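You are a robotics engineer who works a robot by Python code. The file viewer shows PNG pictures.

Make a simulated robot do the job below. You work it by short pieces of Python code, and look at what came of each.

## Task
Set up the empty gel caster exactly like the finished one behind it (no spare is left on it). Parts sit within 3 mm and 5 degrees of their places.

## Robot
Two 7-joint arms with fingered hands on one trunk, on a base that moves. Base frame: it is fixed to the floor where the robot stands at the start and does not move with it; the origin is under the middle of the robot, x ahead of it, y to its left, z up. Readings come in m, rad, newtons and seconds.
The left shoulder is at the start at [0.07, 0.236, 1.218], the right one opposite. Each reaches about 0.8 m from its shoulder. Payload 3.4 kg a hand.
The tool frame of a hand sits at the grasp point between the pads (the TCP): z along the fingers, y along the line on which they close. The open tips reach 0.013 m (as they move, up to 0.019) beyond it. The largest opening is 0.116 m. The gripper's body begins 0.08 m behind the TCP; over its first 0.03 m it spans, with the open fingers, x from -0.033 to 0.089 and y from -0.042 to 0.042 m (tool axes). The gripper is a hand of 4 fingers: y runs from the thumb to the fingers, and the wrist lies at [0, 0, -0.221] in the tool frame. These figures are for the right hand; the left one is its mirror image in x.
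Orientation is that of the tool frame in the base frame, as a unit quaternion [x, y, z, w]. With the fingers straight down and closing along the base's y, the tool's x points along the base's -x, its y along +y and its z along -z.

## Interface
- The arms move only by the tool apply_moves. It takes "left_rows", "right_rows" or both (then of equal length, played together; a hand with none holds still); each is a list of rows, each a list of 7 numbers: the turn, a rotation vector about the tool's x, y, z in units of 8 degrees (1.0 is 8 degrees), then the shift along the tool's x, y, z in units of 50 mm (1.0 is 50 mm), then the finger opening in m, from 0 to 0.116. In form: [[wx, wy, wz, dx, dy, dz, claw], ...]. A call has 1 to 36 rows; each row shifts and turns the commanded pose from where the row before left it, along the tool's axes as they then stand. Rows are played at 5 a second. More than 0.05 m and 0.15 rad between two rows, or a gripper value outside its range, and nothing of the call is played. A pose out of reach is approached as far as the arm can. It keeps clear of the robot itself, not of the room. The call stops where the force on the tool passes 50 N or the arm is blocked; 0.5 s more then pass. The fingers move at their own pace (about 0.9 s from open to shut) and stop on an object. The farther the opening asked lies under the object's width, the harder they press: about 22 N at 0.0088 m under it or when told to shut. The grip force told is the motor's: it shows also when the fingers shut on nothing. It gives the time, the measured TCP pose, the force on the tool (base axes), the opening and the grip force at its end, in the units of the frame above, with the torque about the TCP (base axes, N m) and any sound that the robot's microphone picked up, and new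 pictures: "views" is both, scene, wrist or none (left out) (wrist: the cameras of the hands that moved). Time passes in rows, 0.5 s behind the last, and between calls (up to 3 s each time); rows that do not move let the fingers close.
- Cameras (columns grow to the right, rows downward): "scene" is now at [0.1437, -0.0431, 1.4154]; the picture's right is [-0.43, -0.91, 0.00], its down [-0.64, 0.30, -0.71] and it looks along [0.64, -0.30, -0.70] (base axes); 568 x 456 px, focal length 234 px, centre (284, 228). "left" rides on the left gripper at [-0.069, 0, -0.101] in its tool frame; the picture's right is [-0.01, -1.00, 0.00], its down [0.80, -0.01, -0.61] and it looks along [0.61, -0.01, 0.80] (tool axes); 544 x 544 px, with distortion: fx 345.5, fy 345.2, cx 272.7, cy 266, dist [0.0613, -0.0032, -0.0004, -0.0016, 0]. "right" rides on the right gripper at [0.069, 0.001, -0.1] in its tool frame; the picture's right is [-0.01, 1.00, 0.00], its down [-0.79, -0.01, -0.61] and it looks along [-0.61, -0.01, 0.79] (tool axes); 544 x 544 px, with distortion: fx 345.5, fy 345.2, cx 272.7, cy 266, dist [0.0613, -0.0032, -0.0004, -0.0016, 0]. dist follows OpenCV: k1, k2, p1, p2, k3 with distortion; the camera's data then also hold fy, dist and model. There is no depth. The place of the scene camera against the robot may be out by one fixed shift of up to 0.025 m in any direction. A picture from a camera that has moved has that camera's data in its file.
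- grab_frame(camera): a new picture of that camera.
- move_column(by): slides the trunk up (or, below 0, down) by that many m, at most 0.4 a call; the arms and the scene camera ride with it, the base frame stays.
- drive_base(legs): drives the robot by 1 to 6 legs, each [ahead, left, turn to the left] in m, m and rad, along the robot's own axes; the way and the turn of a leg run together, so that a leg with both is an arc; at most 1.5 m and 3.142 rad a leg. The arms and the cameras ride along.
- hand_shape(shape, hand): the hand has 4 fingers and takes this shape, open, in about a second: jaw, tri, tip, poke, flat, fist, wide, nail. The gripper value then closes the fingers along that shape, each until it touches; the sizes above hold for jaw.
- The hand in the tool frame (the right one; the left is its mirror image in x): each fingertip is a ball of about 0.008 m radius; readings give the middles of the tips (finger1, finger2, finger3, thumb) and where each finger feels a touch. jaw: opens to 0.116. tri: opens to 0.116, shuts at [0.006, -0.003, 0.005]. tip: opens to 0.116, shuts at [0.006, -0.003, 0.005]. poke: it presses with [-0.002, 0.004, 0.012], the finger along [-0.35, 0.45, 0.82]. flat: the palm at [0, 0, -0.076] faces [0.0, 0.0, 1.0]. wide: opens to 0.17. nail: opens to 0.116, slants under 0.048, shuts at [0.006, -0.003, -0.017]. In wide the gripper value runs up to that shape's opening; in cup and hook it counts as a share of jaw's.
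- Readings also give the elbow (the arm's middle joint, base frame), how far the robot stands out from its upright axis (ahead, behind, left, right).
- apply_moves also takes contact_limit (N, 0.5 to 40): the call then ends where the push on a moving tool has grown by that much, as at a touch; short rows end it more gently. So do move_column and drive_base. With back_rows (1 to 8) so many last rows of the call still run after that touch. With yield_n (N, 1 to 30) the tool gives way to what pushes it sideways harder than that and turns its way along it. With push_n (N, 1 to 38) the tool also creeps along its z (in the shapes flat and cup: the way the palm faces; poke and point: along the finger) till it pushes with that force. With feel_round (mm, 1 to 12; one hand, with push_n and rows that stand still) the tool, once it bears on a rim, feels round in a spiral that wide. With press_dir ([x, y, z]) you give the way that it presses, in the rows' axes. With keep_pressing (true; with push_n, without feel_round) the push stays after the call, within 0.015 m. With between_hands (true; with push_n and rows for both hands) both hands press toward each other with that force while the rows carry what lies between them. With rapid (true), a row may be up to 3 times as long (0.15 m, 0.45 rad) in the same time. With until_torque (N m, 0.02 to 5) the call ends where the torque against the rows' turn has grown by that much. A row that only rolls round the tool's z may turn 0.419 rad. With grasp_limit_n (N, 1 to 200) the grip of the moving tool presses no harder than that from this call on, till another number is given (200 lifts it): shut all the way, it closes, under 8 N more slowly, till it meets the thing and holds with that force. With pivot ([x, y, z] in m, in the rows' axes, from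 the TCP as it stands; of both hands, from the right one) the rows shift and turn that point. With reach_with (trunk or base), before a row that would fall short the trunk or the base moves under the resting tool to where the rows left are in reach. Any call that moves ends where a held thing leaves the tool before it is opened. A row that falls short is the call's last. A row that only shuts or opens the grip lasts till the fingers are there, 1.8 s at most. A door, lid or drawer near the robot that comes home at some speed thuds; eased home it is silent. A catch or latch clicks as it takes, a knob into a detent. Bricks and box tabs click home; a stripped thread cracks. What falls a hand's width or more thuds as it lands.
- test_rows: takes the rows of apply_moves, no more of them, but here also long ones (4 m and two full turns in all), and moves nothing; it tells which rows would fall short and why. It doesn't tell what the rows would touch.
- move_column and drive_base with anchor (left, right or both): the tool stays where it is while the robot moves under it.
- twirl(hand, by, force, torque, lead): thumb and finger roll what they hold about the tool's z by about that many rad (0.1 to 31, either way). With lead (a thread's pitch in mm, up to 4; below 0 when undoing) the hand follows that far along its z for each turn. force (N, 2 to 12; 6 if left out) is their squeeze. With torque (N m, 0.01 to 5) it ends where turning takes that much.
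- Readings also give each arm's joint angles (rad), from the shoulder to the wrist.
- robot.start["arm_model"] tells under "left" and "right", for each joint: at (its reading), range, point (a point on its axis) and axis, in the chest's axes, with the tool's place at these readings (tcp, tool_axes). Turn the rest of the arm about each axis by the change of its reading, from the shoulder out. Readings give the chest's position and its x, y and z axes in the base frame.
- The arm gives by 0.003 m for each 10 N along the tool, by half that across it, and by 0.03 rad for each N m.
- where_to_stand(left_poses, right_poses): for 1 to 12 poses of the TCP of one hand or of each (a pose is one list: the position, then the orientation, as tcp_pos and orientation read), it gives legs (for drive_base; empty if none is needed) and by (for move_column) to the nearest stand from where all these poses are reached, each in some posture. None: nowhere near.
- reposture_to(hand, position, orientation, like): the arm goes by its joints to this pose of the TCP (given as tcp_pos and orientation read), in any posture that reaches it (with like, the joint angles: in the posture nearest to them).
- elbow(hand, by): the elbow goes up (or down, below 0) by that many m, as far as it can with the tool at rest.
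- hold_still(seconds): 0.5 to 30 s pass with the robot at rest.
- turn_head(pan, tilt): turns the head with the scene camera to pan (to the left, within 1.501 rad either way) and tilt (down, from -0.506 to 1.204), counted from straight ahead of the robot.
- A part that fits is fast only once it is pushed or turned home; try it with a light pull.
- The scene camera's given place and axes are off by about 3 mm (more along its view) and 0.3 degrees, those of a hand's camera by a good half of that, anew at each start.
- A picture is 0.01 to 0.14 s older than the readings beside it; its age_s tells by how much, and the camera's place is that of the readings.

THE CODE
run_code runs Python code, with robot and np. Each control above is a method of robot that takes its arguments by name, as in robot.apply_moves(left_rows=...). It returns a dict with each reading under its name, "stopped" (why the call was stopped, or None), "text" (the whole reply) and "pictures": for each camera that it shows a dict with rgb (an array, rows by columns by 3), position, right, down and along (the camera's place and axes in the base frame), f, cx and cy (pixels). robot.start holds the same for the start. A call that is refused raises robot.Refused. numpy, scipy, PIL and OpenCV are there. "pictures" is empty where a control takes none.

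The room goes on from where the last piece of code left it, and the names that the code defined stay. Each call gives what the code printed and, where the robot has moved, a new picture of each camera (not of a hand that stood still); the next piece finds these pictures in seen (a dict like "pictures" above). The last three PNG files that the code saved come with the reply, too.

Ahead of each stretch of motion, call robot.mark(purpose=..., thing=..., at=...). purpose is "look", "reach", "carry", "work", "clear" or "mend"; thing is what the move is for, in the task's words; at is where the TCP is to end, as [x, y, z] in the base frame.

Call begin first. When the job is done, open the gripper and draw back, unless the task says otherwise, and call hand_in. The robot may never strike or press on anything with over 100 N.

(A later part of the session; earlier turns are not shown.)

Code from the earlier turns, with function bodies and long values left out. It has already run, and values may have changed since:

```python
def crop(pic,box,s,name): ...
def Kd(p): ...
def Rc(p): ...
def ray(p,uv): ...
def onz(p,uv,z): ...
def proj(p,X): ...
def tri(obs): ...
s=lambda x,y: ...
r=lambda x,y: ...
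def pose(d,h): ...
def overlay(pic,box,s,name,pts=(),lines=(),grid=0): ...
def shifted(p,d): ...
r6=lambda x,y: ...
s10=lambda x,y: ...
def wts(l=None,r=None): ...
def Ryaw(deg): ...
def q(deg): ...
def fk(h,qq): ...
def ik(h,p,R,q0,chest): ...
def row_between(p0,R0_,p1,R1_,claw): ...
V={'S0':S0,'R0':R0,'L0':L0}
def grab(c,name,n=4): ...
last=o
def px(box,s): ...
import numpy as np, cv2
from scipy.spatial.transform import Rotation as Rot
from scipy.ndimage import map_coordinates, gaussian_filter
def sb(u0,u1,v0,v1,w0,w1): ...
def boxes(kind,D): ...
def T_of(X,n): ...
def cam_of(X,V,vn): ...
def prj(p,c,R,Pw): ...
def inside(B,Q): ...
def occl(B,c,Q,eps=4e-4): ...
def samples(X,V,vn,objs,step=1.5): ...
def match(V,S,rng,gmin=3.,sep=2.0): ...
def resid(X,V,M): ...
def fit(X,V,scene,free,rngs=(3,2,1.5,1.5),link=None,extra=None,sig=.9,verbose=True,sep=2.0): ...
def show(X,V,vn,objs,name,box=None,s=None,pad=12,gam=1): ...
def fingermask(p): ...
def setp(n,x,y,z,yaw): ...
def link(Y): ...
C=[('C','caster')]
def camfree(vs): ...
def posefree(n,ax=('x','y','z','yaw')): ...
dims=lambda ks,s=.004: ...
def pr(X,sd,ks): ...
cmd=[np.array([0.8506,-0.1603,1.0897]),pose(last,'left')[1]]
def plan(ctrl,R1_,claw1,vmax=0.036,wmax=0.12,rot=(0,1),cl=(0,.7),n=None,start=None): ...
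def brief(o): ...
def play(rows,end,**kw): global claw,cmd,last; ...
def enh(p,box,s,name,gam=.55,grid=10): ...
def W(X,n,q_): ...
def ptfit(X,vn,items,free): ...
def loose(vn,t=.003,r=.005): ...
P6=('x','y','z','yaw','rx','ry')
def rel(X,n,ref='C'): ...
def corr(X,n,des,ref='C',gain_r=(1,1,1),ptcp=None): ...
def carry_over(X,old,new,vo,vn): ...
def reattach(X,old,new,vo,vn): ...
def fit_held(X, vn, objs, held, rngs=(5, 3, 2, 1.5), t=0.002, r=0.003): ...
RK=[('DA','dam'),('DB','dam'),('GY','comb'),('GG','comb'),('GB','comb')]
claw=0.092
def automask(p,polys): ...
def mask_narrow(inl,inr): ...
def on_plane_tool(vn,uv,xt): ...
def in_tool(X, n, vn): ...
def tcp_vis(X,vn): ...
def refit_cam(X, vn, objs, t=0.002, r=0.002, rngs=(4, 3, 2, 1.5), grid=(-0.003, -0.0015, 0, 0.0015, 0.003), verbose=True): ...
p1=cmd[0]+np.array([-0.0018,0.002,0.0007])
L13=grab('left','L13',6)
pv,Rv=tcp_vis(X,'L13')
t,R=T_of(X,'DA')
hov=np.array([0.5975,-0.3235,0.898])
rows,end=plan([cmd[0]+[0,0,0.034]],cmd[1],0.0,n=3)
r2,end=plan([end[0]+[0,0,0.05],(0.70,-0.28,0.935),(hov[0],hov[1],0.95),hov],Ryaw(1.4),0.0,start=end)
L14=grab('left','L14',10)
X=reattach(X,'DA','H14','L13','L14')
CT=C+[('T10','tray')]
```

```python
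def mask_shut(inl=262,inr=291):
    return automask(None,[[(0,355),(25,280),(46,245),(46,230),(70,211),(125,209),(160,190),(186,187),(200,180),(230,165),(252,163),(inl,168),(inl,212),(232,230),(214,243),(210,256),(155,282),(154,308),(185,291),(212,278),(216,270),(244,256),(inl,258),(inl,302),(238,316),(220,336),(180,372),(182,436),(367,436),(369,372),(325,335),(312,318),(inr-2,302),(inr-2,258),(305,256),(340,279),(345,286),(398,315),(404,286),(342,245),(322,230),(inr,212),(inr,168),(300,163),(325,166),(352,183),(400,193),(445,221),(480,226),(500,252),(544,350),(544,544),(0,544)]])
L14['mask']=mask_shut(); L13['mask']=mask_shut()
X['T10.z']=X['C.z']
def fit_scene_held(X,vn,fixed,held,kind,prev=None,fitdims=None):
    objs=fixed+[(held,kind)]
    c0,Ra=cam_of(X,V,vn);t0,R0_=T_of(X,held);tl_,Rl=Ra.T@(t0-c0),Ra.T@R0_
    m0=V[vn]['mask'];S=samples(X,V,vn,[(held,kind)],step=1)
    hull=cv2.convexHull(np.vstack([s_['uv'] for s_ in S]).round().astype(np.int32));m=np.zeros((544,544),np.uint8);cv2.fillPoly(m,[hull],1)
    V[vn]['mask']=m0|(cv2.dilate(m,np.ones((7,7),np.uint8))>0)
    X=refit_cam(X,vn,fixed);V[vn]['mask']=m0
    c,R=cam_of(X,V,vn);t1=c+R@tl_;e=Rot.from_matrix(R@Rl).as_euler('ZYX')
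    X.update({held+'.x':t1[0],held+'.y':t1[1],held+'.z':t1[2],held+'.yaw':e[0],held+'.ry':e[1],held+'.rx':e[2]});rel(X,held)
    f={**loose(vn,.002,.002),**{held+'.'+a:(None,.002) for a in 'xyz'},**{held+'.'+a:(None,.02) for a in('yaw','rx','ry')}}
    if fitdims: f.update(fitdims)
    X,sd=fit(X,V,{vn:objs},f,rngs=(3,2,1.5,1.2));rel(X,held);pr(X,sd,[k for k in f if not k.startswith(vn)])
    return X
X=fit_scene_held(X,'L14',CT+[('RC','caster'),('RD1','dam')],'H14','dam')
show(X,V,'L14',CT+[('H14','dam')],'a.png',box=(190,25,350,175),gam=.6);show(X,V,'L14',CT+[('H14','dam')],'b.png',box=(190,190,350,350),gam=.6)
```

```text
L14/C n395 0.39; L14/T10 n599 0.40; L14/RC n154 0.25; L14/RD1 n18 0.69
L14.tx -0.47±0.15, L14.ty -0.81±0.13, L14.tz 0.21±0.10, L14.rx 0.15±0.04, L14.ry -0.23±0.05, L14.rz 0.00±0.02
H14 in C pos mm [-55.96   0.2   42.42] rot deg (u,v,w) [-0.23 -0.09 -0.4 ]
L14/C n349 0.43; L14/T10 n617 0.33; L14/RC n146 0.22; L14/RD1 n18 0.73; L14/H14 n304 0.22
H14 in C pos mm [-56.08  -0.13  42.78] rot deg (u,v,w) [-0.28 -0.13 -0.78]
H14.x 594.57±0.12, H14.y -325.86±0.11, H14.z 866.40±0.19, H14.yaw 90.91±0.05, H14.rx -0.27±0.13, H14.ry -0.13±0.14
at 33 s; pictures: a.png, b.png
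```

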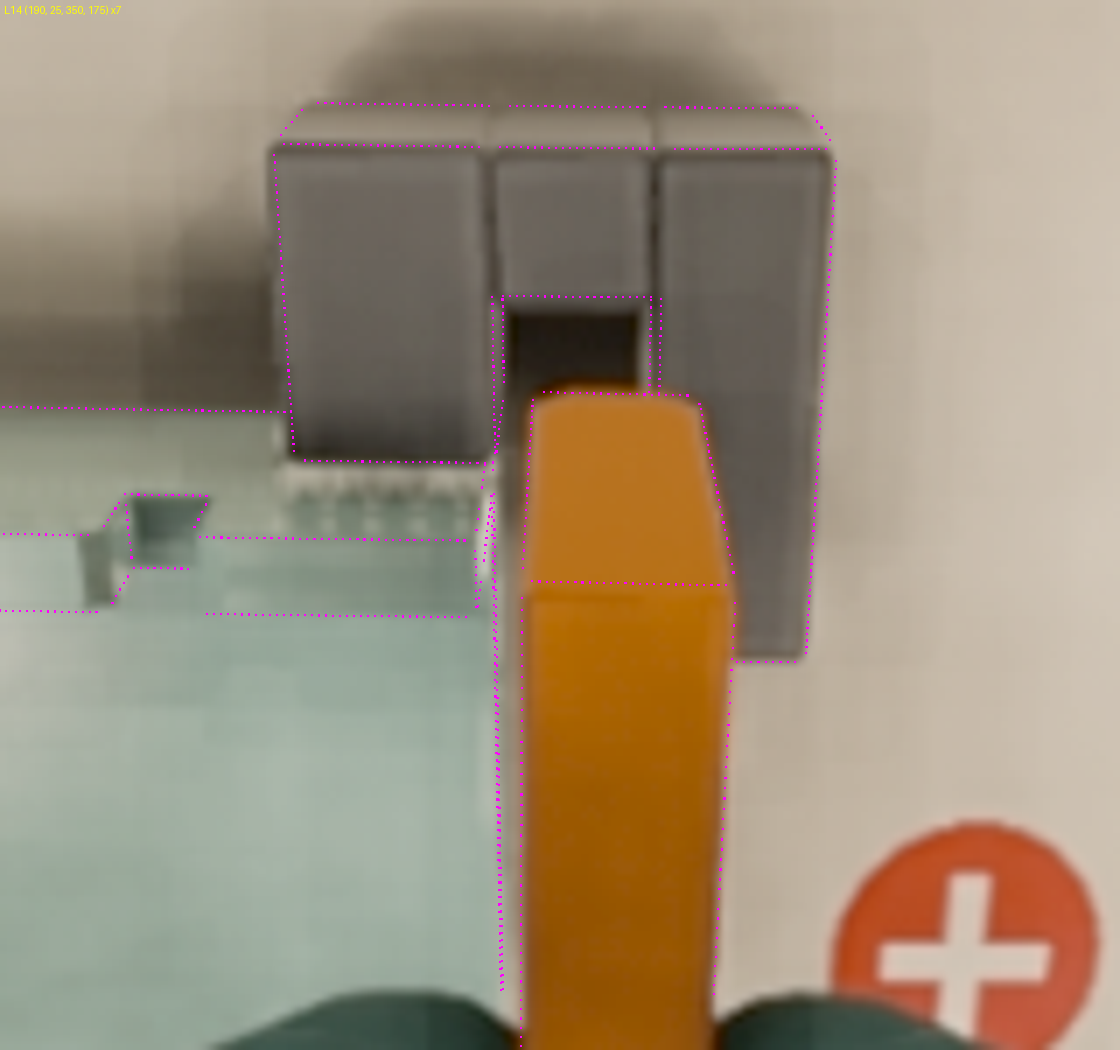

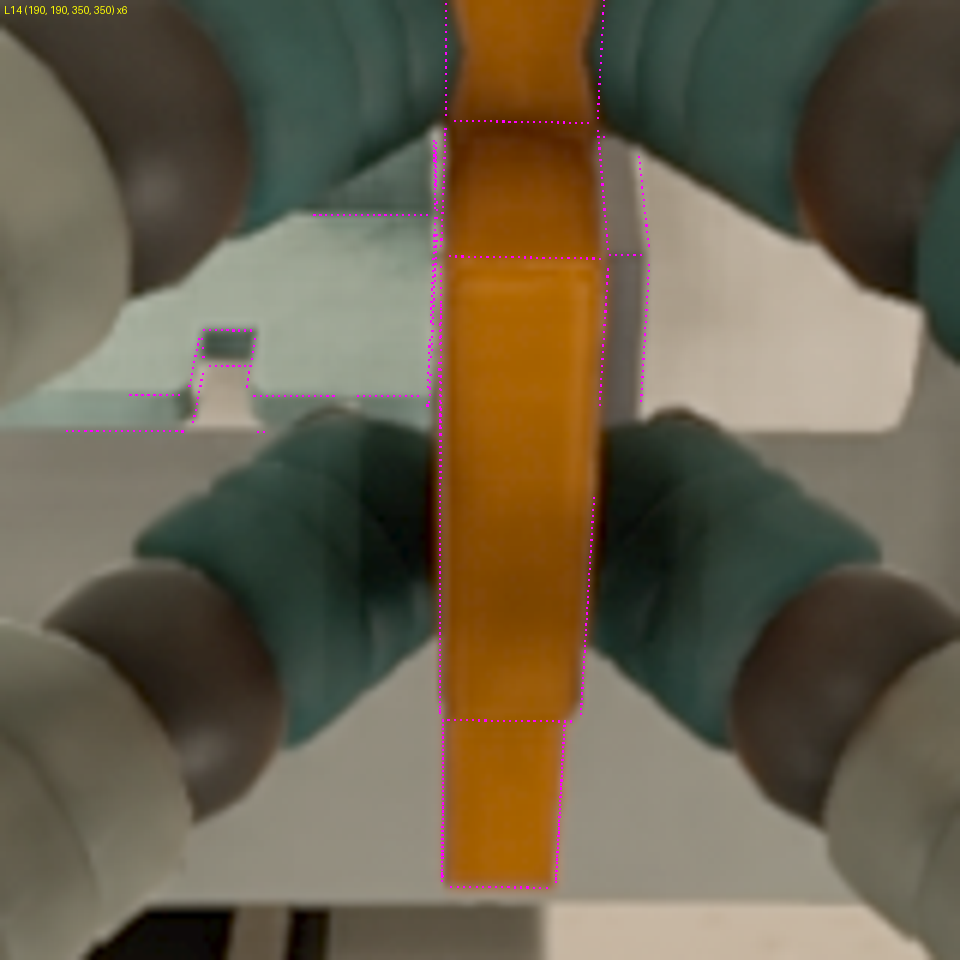

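```python
p1,R1_=corr(X,'H14',(-0.0551,0,0.0375),gain_r=(1,0,1))
rows,end=plan([(p1[0],p1[1],p1[2]+0.003),p1],R1_,0.0,n=2)
r2,end=plan([p1-np.array([0,0,0.0125])],R1_,0.0,n=3,start=end)
robot.mark(purpose="carry",thing="first dam",at=[0.595,-0.324,0.858])
o=play(rows+r2,end,contact_limit=3)
def measure(vn,vo,held,old,kind,fixed,mask):
    global X
    p=grab('left',vn,10); p['mask']=mask
    for a in 'xyz': X[vn+'.t'+a]=0;X[vn+'.r'+a]=0
    X=reattach(X,old,held,vo,vn); X=fit_scene_held(X,vn,fixed,held,kind)
    show(X,V,vn,fixed+[(held,kind)],'a.png',box=(190,25,360,185),gam=.6);show(X,V,vn,fixed+[(held,kind)],'b.png',box=(190,190,360,360),gam=.6)
measure('L15','L14','H15','H14','dam',CT+[('RC','caster'),('RD1','dam')],mask_shut())
```

```text
shift mm [-0.01  0.99 -5.29] turn deg [-0.01  0.28  0.78]
t 34.0 stopped None | tcp [ 0.597  -0.3219  0.8806] cmd [ 0.5975 -0.3225  0.8802] | rot err(deg,base) [ 0.01 -0.16 -0.34]
  F [-0.1, -0.2, -0.6] T [0.0, 0.01, 0.0] gap 0.0122 grip 15.5 q [1.503, -0.054, -1.894, 1.948, -1.759, 1.3, 0.506] elbow [0.7011, -0.0475, 1.1898]
  left_fingertips: [[-0.0186, 0.0081, 0.003], [0.019, 0.0095, 0.0023], [0.0189, -0.0098, 0.0036], [-0.0197, -0.0098, 0.0031]]
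  left_touch: [[-0.0191, 0.0031, 0.0027], [0.0189, 0.004, 0.0027], [0.0191, -0.0048, 0.0034], [-0.0187, -0.0039, 0.0029]]
  left joints allow a turn about the tool's z of: [3.491, -2.793]
  robot x, y, heading: [0.3614, -0.2411, -0.004]
  chest position: [0.3619, -0.2438, 1.2149]
L15/C n406 0.49; L15/T10 n631 0.45; L15/RC n109 0.54; L15/RD1 n18 0.48
L15.tx -0.47±0.11, L15.ty -0.33±0.13, L15.tz 2.26±0.10, L15.rx 0.14±0.04, L15.ry -0.21±0.05, L15.rz -0.00±0.02
H15 in C pos mm [-53.23  -0.63  23.21] rot deg (u,v,w) [-0.28 -0.11 -0.24]
L15/C n396 0.43; L15/T10 n594 0.41; L15/RC n92 0.35; L15/RD1 n15 0.37; L15/H15 n318 0.25
H15 in C pos mm [-53.27  -0.67  23.33] rot deg (u,v,w) [-0.18 -0.05 -0.25]
H15.x 595.03±0.12, H15.y -323.04±0.12, H15.z 846.95±0.19, H15.yaw 91.44±0.05, H15.rx -0.18±0.13, H15.ry -0.05±0.16
at 34 s; pictures: scene, left, a.png, b.png
```

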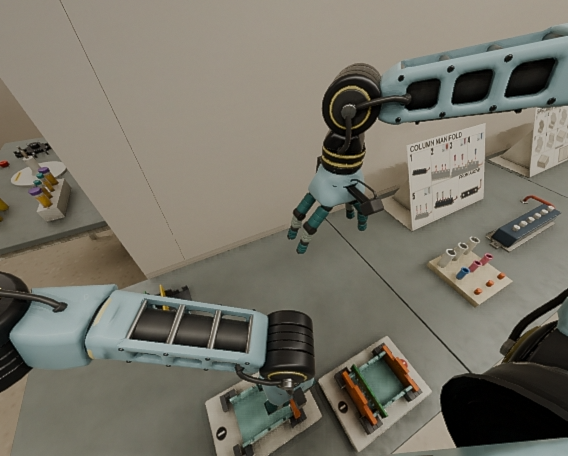

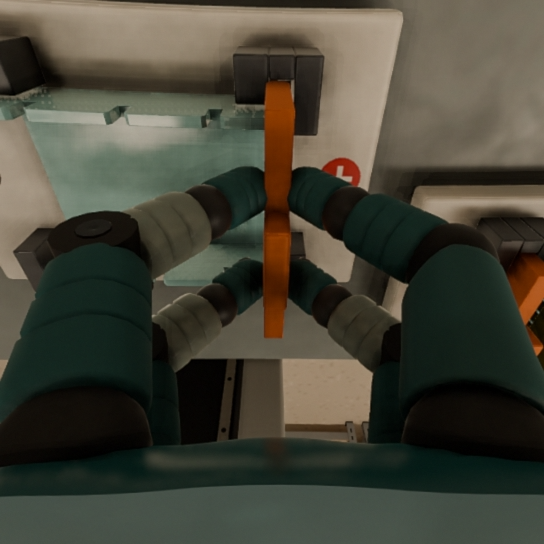

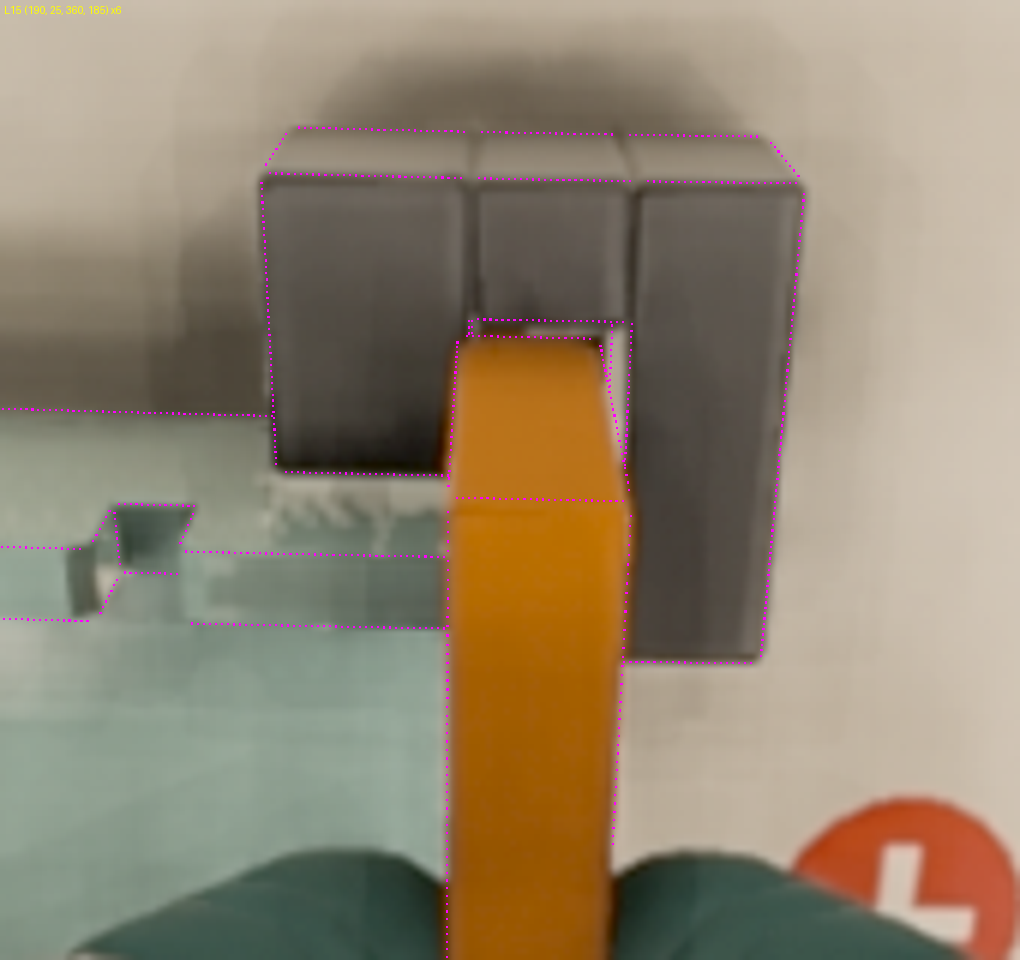

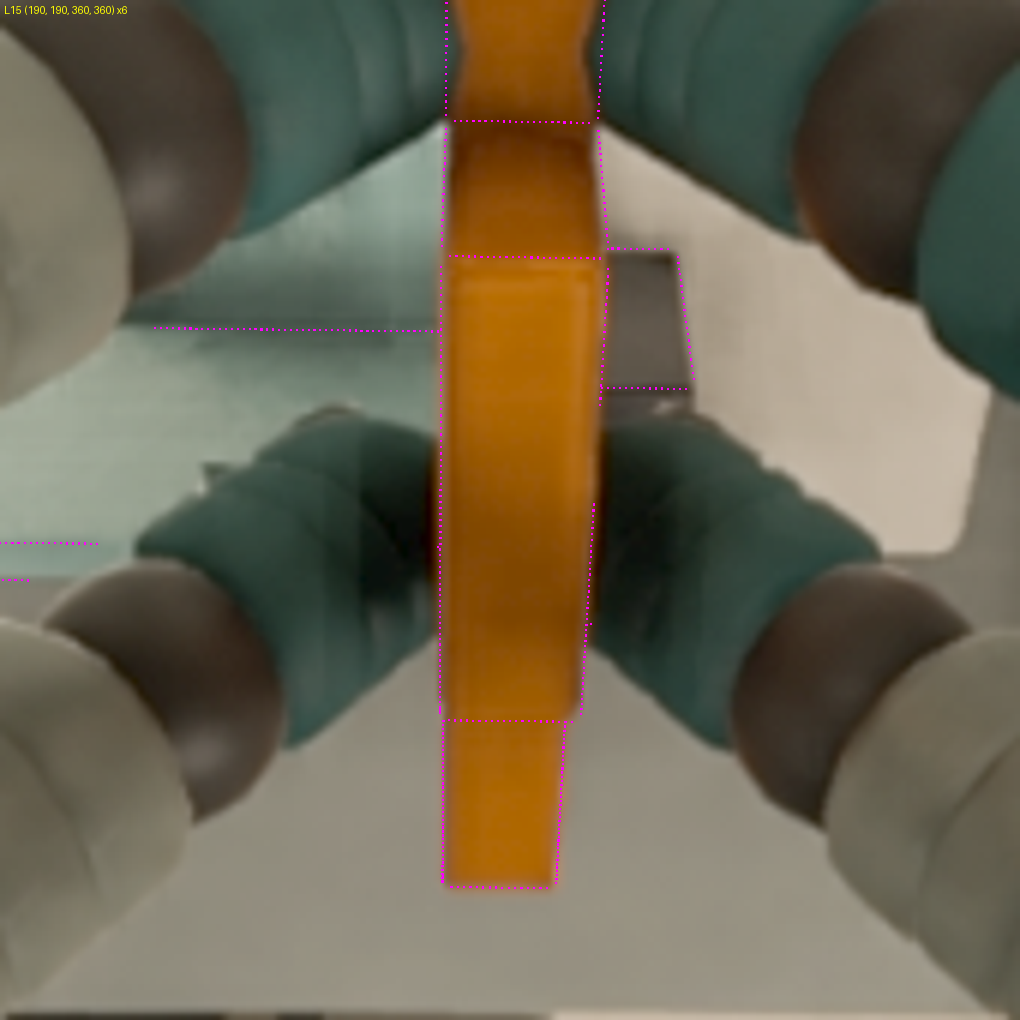

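```python
for vn in('L10','L14','L15'):
    Y=dict(X);Y.update({'TT.'+a:X['T10.'+a] for a in('x','y','z','yaw')})
    ob=C+[('TT','tray')]+([('H'+vn[1:],'dam')] if vn!='L10' else [])
    Y,sd=fit(Y,V,{vn:ob},{**loose(vn,.002,.002),**posefree('TT',('x','y','yaw'))},rngs=(3,2,1.5,1.2));rel(Y,'TT')
p1,R1_=corr(X,'H15',(-0.0548,-0.0001,0.0231),gain_r=(0,0,1))
rows,end=plan([p1],R1_,0.0,n=2)
o=play(rows,end,contact_limit=3)
measure('L16','L15','H16','H15','dam',CT+[('RC','caster'),('RD1','dam')],mask_shut())
```

```text
L10/C n632 0.18; L10/TT n986 0.16
TT in C pos mm [0.58 0.45 0.  ] rot deg (u,v,w) [0.   0.   0.08]
L14/C n364 0.30; L14/TT n636 0.31; L14/H14 n301 0.23
TT in C pos mm [0.15 0.38 0.  ] rot deg (u,v,w) [ 0.    0.   -0.07]
L15/C n418 0.43; L15/TT n619 0.37; L15/H15 n318 0.29
TT in C pos mm [0.63 0.23 0.  ] rot deg (u,v,w) [ 0.    0.   -0.24]
shift mm [-0.53 -1.53 -0.23] turn deg [0.   0.   0.25]
t 34.7 stopped None | tcp [ 0.5967 -0.3227  0.8807] cmd [ 0.597 -0.324  0.88 ] | rot err(deg,base) [ 0.01 -0.16 -0.02]
  F [-1.1, -0.5, 0.4] T [0.02, 0.0, 0.01] gap 0.0122 grip 16.0 q [1.501, -0.059, -1.892, 1.943, -1.756, 1.302, 0.513] elbow [0.7024, -0.0482, 1.1872]
  left_fingertips: [[-0.0186, 0.0081, 0.003], [0.019, 0.0095, 0.0023], [0.0189, -0.0098, 0.0036], [-0.0197, -0.0098, 0.0031]]
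  left_touch: [[-0.0186, 0.0031, 0.0031], [0.0192, 0.0039, 0.0029], [0.0182, -0.0047, 0.0032], [-0.0194, -0.0052, 0.0032]]
  left joints allow a turn about the tool's z of: [3.491, -2.793]
  robot x, y, heading: [0.3614, -0.2411, -0.004]
  chest position: [0.3619, -0.2438, 1.2149]
L16/C n390 0.41; L16/T10 n638 0.43; L16/RC n105 0.18; L16/RD1 n15 0.11
L16.tx 0.13±0.11, L16.ty 0.05±0.12, L16.tz 0.45±0.10, L16.rx 0.07±0.04, L16.ry -0.27±0.05, L16.rz -0.15±0.02
H16 in C pos mm [-54.29  -0.65  23.36] rot deg (u,v,w) [-0.26 -0.03  0.16]
L16/C n362 0.33; L16/T10 n684 0.39; L16/RC n99 0.19; L16/RD1 n14 0.23; L16/H16 n298 0.19
H16 in C pos mm [-54.06  -0.25  22.92] rot deg (u,v,w) [-0.06 -0.3   0.12]
H16.x 594.64±0.12, H16.y -323.84±0.11, H16.z 846.54±0.19, H16.yaw 91.81±0.05, H16.rx -0.06±0.13, H16.ry -0.30±0.15
at 35 s; pictures: scene, a.png, b.png
```

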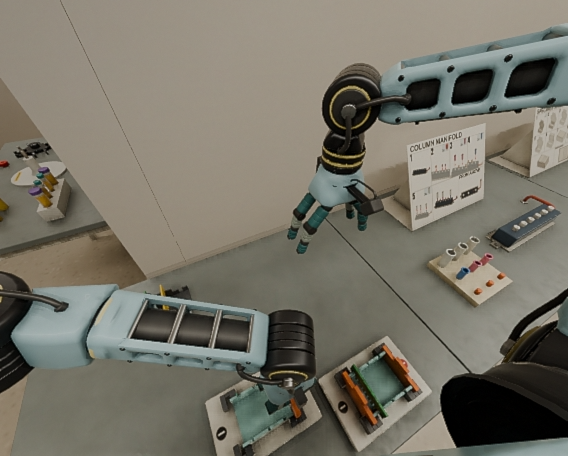

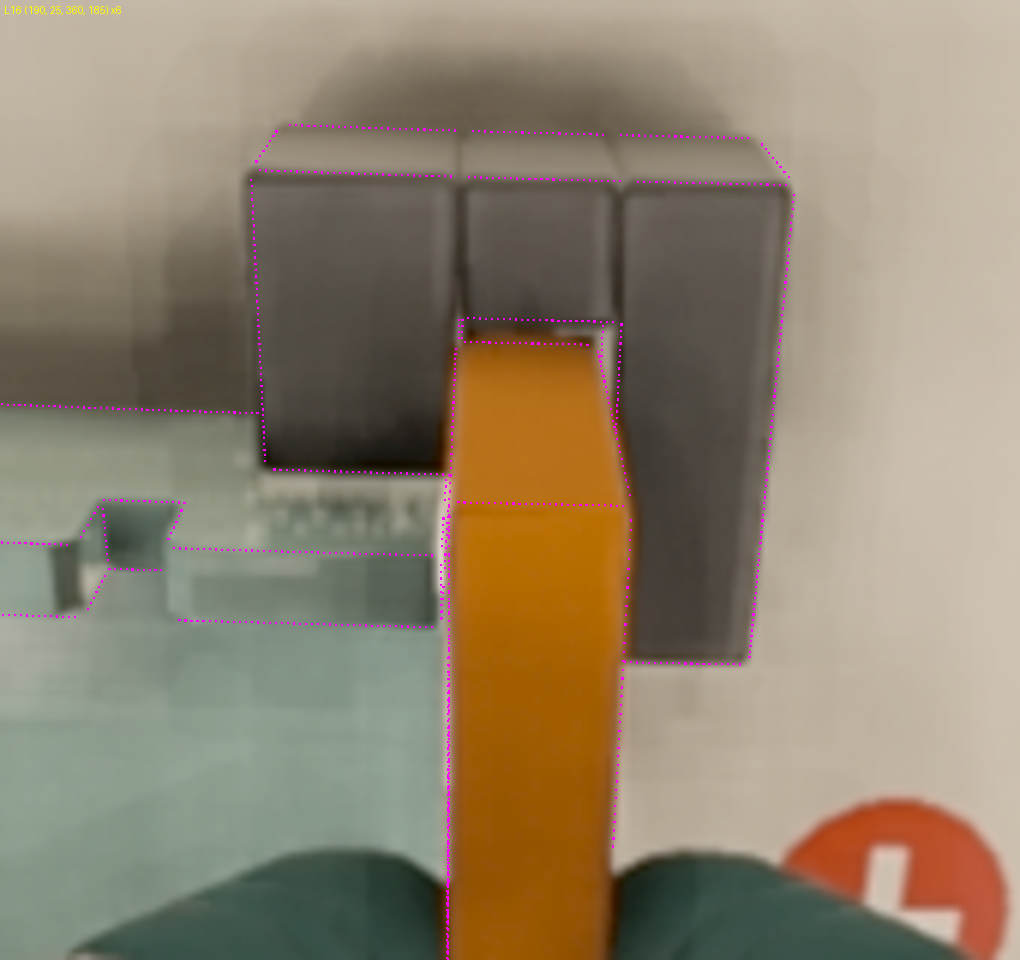

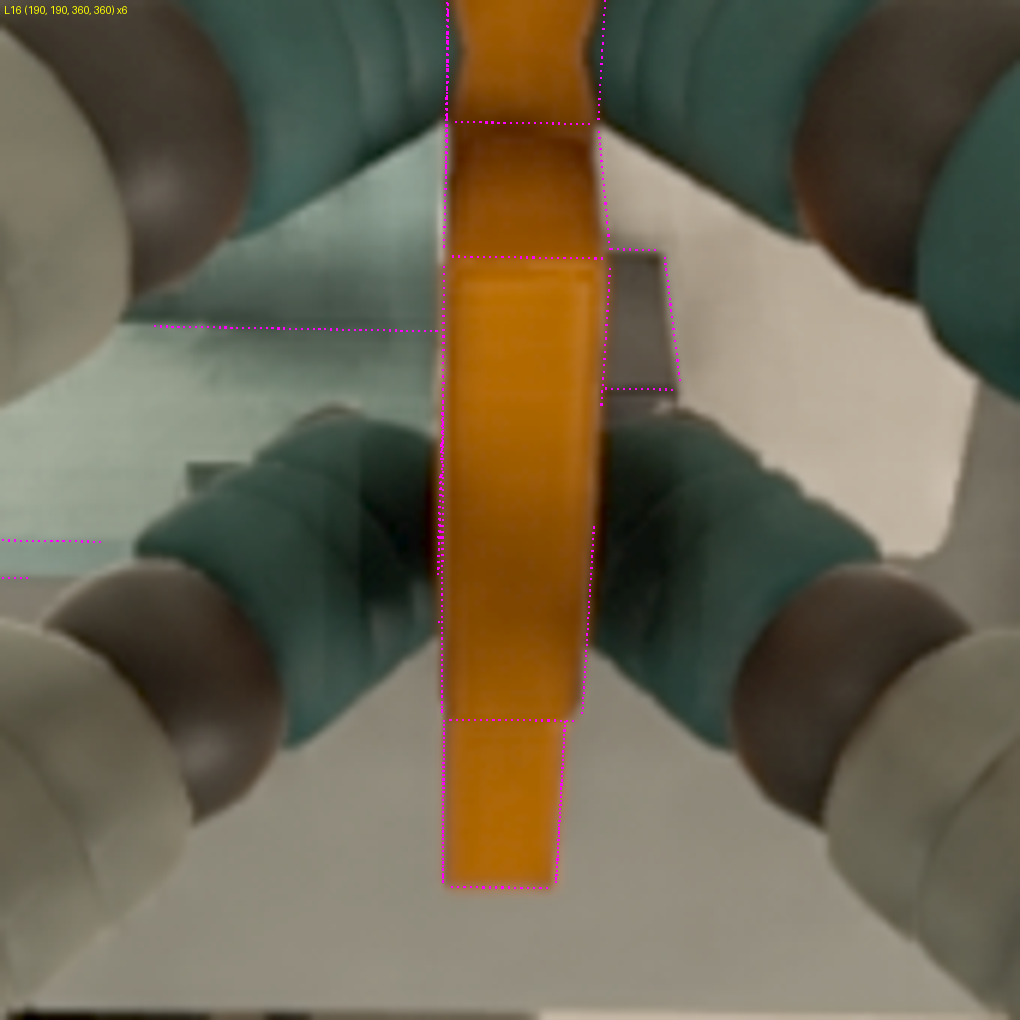

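```python
p1=cmd[0]+np.array([-0.0002,-0.0004,-0.0003])
rows,end=plan([p1],cmd[1],0.0,n=1)
r2,end=plan([p1-np.array([0,0,0.0238])],cmd[1],0.0,n=7,start=end)
o=play(rows+r2,end,contact_limit=4)
measure('L17','L16','H17','H16','dam',CT+[('RC','caster'),('RD1','dam')],mask_shut())
```

```text
t 37.0 stopped stopped in row 8 (left hand): the force on the tool changed by as much as was asked; the commanded pose now lies on the row's line, as far along as the tool got | tcp [ 0.5951 -0.3245  0.8598] cmd [ 0.5951 -0.3245  0.8598] | rot err(deg,base) [0. 0. 0.]
  F [1.4, 1.7, -1.3] T [0.05, 0.02, -0.04] gap 0.012 grip 16.0 q [1.466, -0.077, -1.937, 1.908, -1.796, 1.271, 0.511] elbow [0.7001, -0.0548, 1.1791]
  left_fingertips: [[-0.019, 0.0082, 0.0015], [0.0195, 0.0083, 0.0018], [0.0189, -0.0098, 0.0036], [-0.0197, -0.0098, 0.0031]]
  left_touch: [[-0.0199, 0.0032, 0.003], [0.0187, 0.004, 0.0035], [0.0183, -0.0046, 0.0022], [-0.0195, -0.0049, 0.0032]]
  left joints allow a turn about the tool's z of: [3.491, -2.967]
  robot x, y, heading: [0.3614, -0.2411, -0.004]
  chest position: [0.362, -0.2434, 1.2149]
  stopped in row 8 (left hand): the force on the tool changed by as much as was asked; the commanded pose now lies on the row's line, as far along as the tool got
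L17/C n344 0.38; L17/T10 n611 0.42; L17/RC n86 0.30
L17.tx -0.52±0.08, L17.ty 0.18±0.10, L17.tz 0.85±0.09, L17.rx 0.13±0.04, L17.ry -0.19±0.04, L17.rz 0.05±0.02
H17 in C pos mm [-55.18   0.57   1.55] rot deg (u,v,w) [-0.05 -0.39  0.19]
L17/C n343 0.29; L17/T10 n631 0.33; L17/RC n72 0.27; L17/H17 n190 0.23
H17 in C pos mm [-54.53   0.92   1.38] rot deg (u,v,w) [ 0.15 -1.46 -0.03]
H17.x 593.48±0.34, H17.y -324.34±0.17, H17.z 825.00±0.33, H17.yaw 91.65±0.07, H17.rx 0.15±0.20, H17.ry -1.46±0.23
at 37 s; pictures: scene, left, a.png, b.png
```

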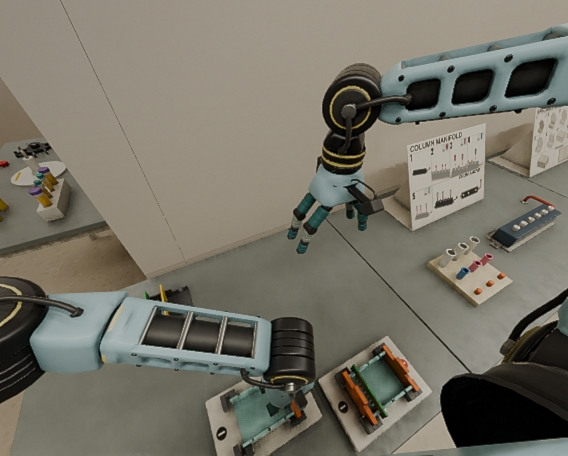

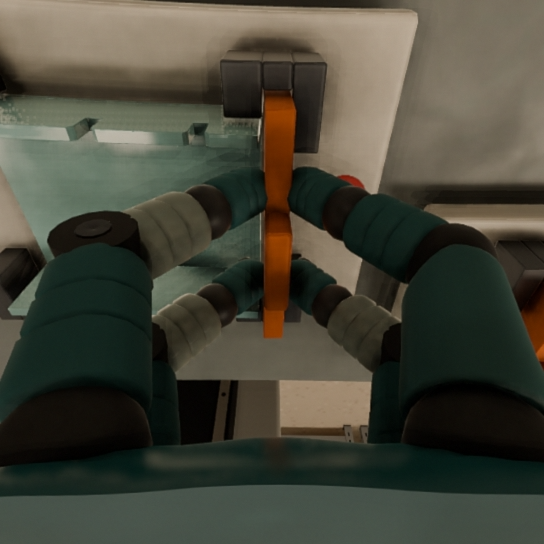

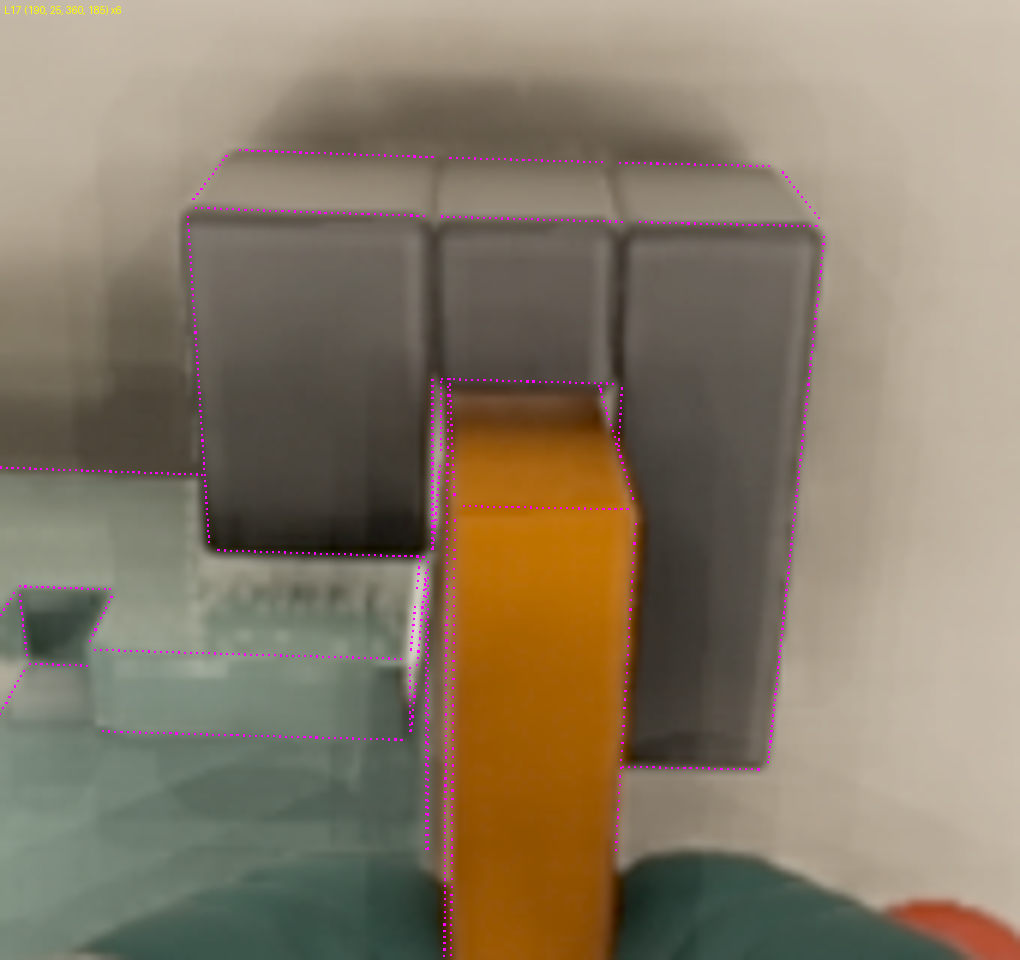

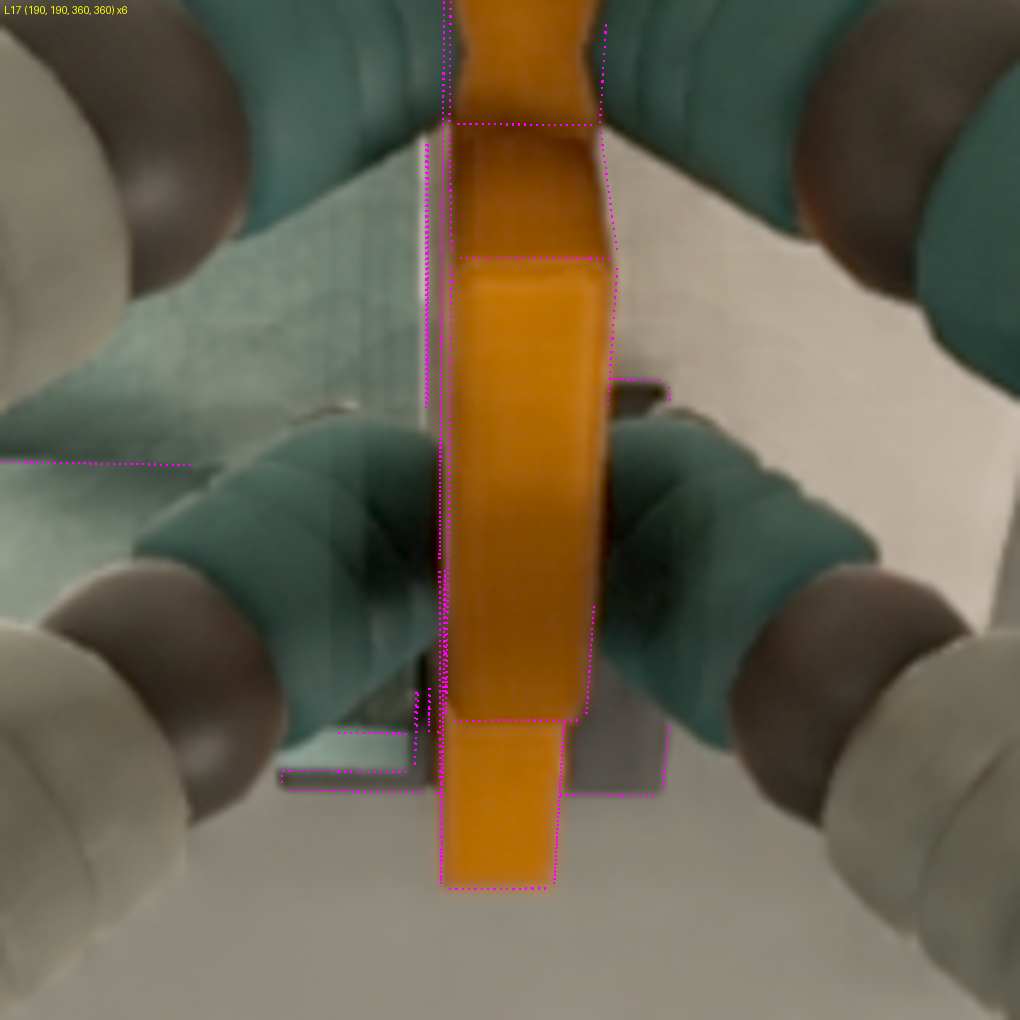

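```python
cmd=[np.array([end[0][0],end[0][1],0.8594]),end[1]]
def play(rows,end,**kw):
    global cmd,claw,last
    o=robot.apply_moves(left_rows=rows,**kw); last=o; claw=rows[-1][6]
    if o['stopped']:
        z=o['left_tcp_pos'][2]-0.0005; cmd=[np.array([end[0][0],end[0][1],z]),end[1]]
    else: cmd=list(end)
    brief(o); return o
robot.mark(purpose="work",thing="first dam",at=[0.595,-0.324,0.857])
rows,end=plan([cmd[0]+np.array([0.0005,0.0004,-0.0025])],cmd[1],0.0,n=3)
o=play(rows+[[0]*7,[0]*7],end,contact_limit=6)
measure('L18','L17','H18','H17','dam',CT+[('RC','caster')],mask_shut())
```

```text
t 38.1 stopped None | tcp [ 0.5953 -0.3246  0.8594] cmd [ 0.5973 -0.324   0.8569] | rot err(deg,base) [ 0.01 -0.16 -0.02]
  F [-2.0, 3.6, 5.2] T [0.05, -0.02, -0.01] gap 0.012 grip 16.0 q [1.464, -0.077, -1.939, 1.902, -1.796, 1.269, 0.508] elbow [0.6957, -0.0551, 1.1774]
  left_mean force: [-1.17, 2.86, 3.92]
  left_fingertips: [[-0.019, 0.0082, 0.0015], [0.0195, 0.0083, 0.0018], [0.0184, -0.0089, 0.0024], [-0.0197, -0.0098, 0.0031]]
  left_touch: [[-0.0195, 0.0027, 0.0028], [0.0189, 0.0047, 0.0037], [0.018, -0.0034, 0.0022], [-0.0197, -0.0055, 0.0031]]
  left joints allow a turn about the tool's z of: [3.491, -2.967]
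  robot x, y, heading: [0.3614, -0.2411, -0.004]
  chest position: [0.3633, -0.241, 1.2165]
L18/C n341 0.41; L18/T10 n592 0.43; L18/RC n84 0.25
L18.tx -0.59±0.08, L18.ty 0.33±0.10, L18.tz 1.00±0.09, L18.rx 0.09±0.04, L18.ry -0.23±0.04, L18.rz 0.07±0.02
H18 in C pos mm [-54.68   0.68   1.07] rot deg (u,v,w) [ 0.07 -1.43 -0.01]
L18/C n344 0.26; L18/T10 n633 0.34; L18/RC n69 0.28; L18/H18 n194 0.17
H18 in C pos mm [-54.54   1.2    1.05] rot deg (u,v,w) [ 0.34 -1.38 -0.11]
H18.x 593.20±0.25, H18.y -324.36±0.17, H18.z 824.67±0.24, H18.yaw 91.57±0.06, H18.rx 0.34±0.20, H18.ry -1.38±0.24
at 38 s; pictures: scene, a.png, b.png
```

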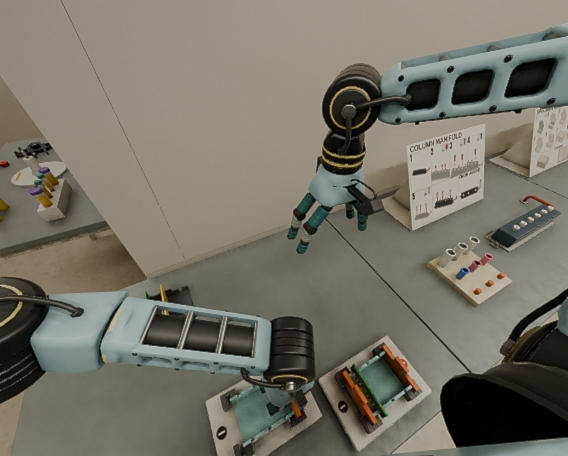

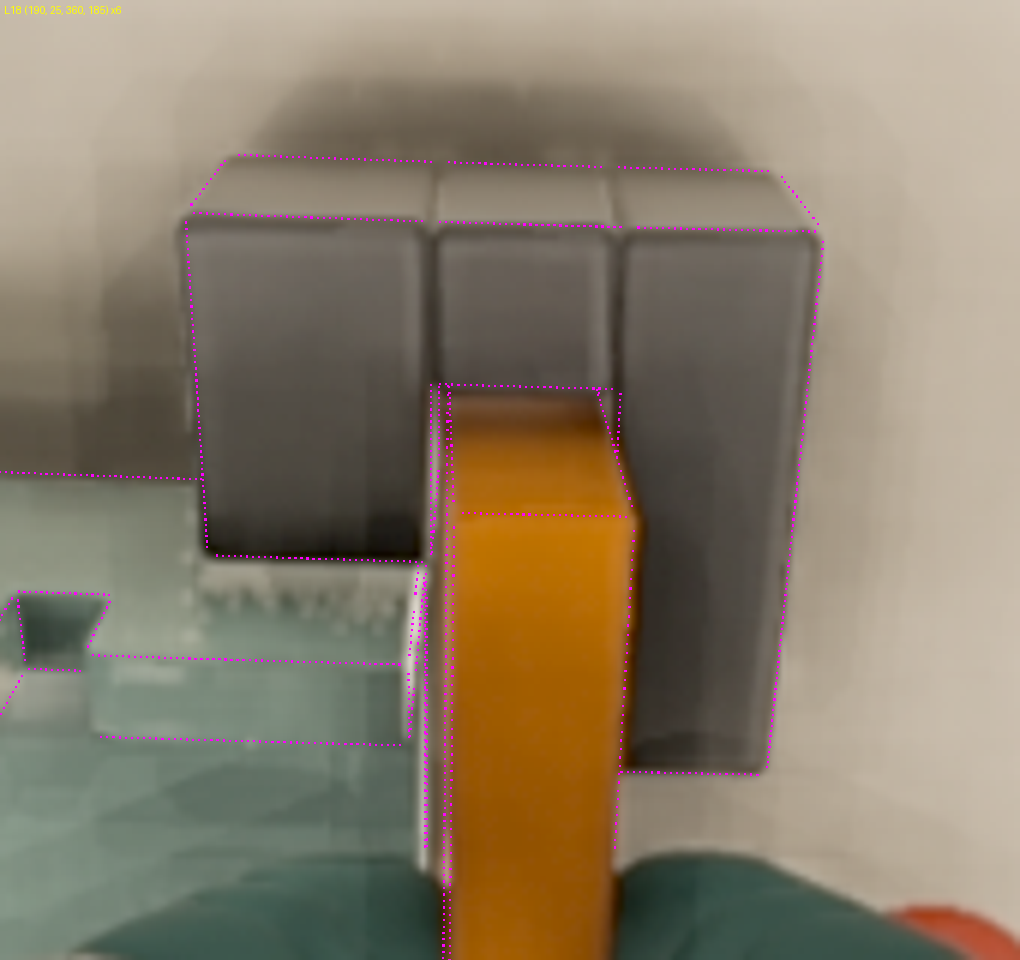

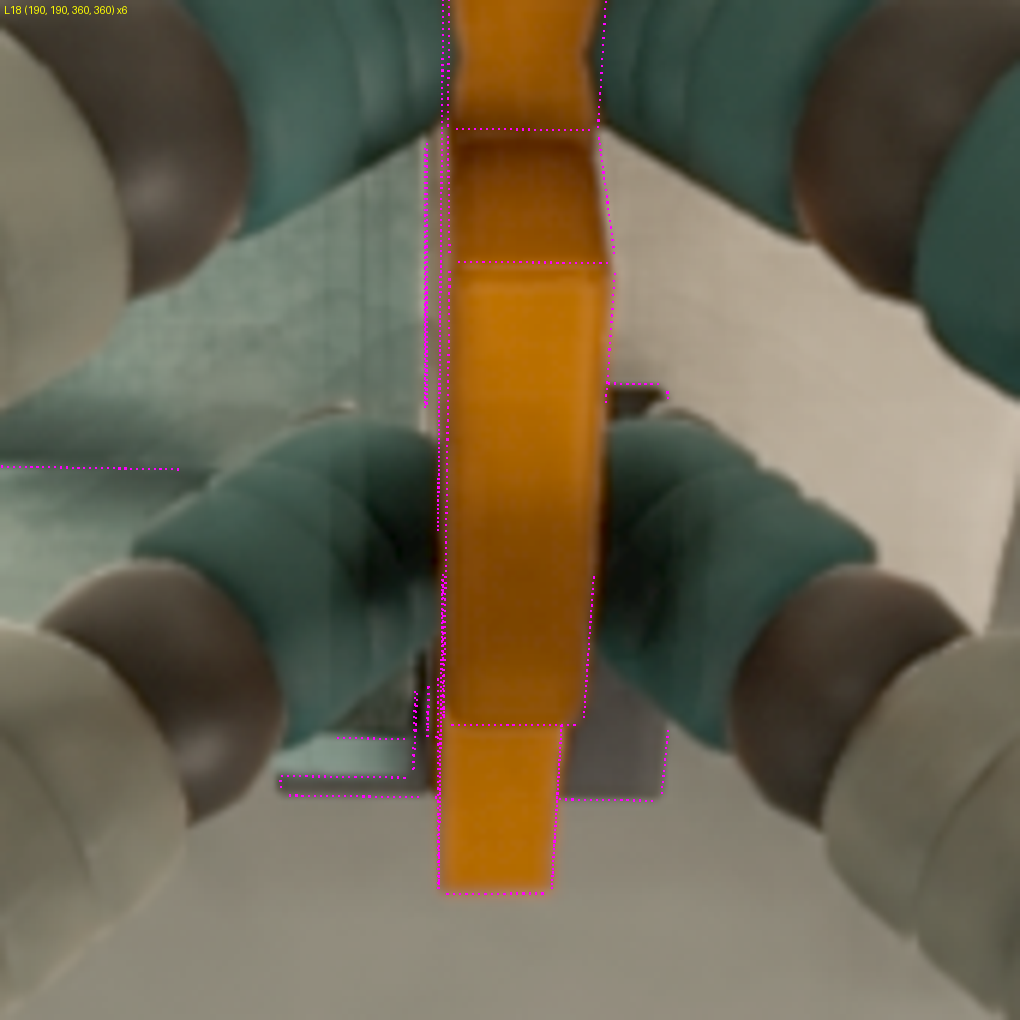

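```python
robot.mark(purpose="clear",thing="first dam",at=[0.596,-0.324,0.90])
p1=cmd[0]+np.array([0,0.0004,0.0015])
rows=[row_between(cmd[0],cmd[1],p1,cmd[1],0.018),[0,0,0,0,0,0,0.018]];claw=0.018
r2,end=plan([p1+[0,0,0.04]],cmd[1],0.018,n=3,start=(p1,cmd[1]))
o=play(rows+r2,end)
L19=grab('left','L19',8); L19['mask']=mask_narrow(252,297)
goal=W(X,'DB',(0.0012,0,0.0345)); hov=goal+np.array([0.0014,-0.0002,0.043])
robot.mark(purpose="reach",thing="second dam",at=list(map(float,goal)))
rows,end=plan([cmd[0]+[0.02,0.01,0.04],(0.88,-0.01,0.96),hov],Ryaw(2.1),0.018)
print(len(rows),robot.test_rows(left_rows=rows)['text'])
o=play(rows,end)
L20=grab('left','L20',8); L20['mask']=mask_narrow(252,297)
RK=[r_ for r_ in RK if r_[0]!='DA']
X=refit_cam(X,'L20',RK)
pv,Rv=tcp_vis(X,'L20');t,R=T_of(X,'DB');print('TCP in dam frame',R.T@(pv-t)*1000,'cmd-vis',(cmd[0]-pv)*1000,np.rad2deg(Rot.from_matrix(Rv@Ryaw(2.0).T).as_rotvec()))
X.update({'D1.x':X['H18.x'],'D1.y':X['H18.y'],'D1.z':X['C.z']+.001,'D1.yaw':X['C.yaw']})
X=refit_cam(X,'L19',CT+[('D1','dam'),('RC','caster'),('RD1','dam')])
X,sd=fit(X,V,{'L19':CT+[('D1','dam'),('RC','caster'),('RD1','dam')]},{**loose('L19',.002,.002),**posefree('D1',P6),**posefree('T10',('x','y','yaw'))},rngs=(3,2,1.5,1.2));rel(X,'D1');rel(X,'T10')
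show(X,V,'L19',CT+[('D1','dam'),('RC','caster'),('RD1','dam')],'a.png',box=(0,0,544,340),gam=.6)
show(X,V,'L20',RK,'b.png',box=(150,20,544,300),gam=.6)
```

```text
t 39.7 stopped None | tcp [ 0.5951 -0.3227  0.8992] cmd [ 0.5973 -0.3236  0.8984] | rot err(deg,base) [ 0.01 -0.28 -0.02]
  F [0.2, 0.4, 0.1] T [0.01, -0.02, 0.01] gap 0.0165 grip 0.1 q [1.529, -0.047, -1.848, 1.97, -1.721, 1.333, 0.517] elbow [0.704, -0.0471, 1.1975]
  left_fingertips: [[-0.0192, 0.0159, 0.0052], [0.0194, 0.0162, 0.0047], [0.0187, -0.0161, 0.0054], [-0.0194, -0.0173, 0.0044]]
  left joints allow a turn about the tool's z of: [3.491, -2.793]
  robot x, y, heading: [0.3614, -0.2411, -0.004]
  chest position: [0.3638, -0.2438, 1.2156]
17 every row is in reach
left fingertips at the last pose, as now bent (base frame): [[0.926, 0.016, 0.878], [0.888, 0.015, 0.878], [0.889, -0.017, 0.878], [0.927, -0.017, 0.878]]
t 44.5 stopped None | tcp [ 0.9072 -0.0018  0.8804] cmd [0.9093 0.0002 0.8835] | rot err(deg,base) [ 0.   -0.11 -0.15]
  F [0.2, -0.6, -0.7] T [0.0, -0.01, -0.02] gap 0.017 grip 0.0 q [1.532, 0.709, -1.864, 1.36, -1.534, 1.25, -0.885] elbow [0.6544, 0.1504, 1.197]
  left_fingertips: [[-0.0196, 0.0172, 0.0046], [0.0194, 0.0162, 0.0047], [0.0185, -0.0173, 0.005], [-0.0194, -0.0173, 0.0044]]
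  left joints allow a turn about the tool's z of: [2.094, -3.84]
  robot x, y, heading: [0.3614, -0.2411, -0.004]
  chest position: [0.3635, -0.2404, 1.2145]
L20/DB n318 0.31; L20/GY n51 0.20; L20/GG n249 0.11; L20/GB n210 0.37
L20.tx -0.23±0.20, L20.ty -0.99±0.15, L20.tz -2.21±0.11, L20.rx 0.11±0.06, L20.ry -0.09±0.07, L20.rz 0.06±0.04
TCP in dam frame [ 0.6391  1.7431 73.3005] cmd-vis [3.1087 0.7916 4.2066] [ 0.1077 -0.3361 -0.0292]
L19/C n449 0.40; L19/T10 n652 0.36; L19/D1 n156 0.21; L19/RC n134 0.47; L19/RD1 n17 0.12
L19.tx -1.47±0.13, L19.ty -1.80±0.11, L19.tz -0.10±0.09, L19.rx 0.15±0.03, L19.ry -0.26±0.05, L19.rz -0.05±0.02
L19/C n437 0.32; L19/T10 n629 0.28; L19/D1 n168 0.15; L19/RC n121 0.27; L19/RD1 n16 0.46
D1 in C pos mm [-54.26   0.32   1.11] rot deg (u,v,w) [-0.12 -0.06  0.05]
T10 in C pos mm [0.7  0.22 0.  ] rot deg (u,v,w) [ 0.    0.   -0.21]
at 44 s; pictures: scene, left, a.png, b.png
```

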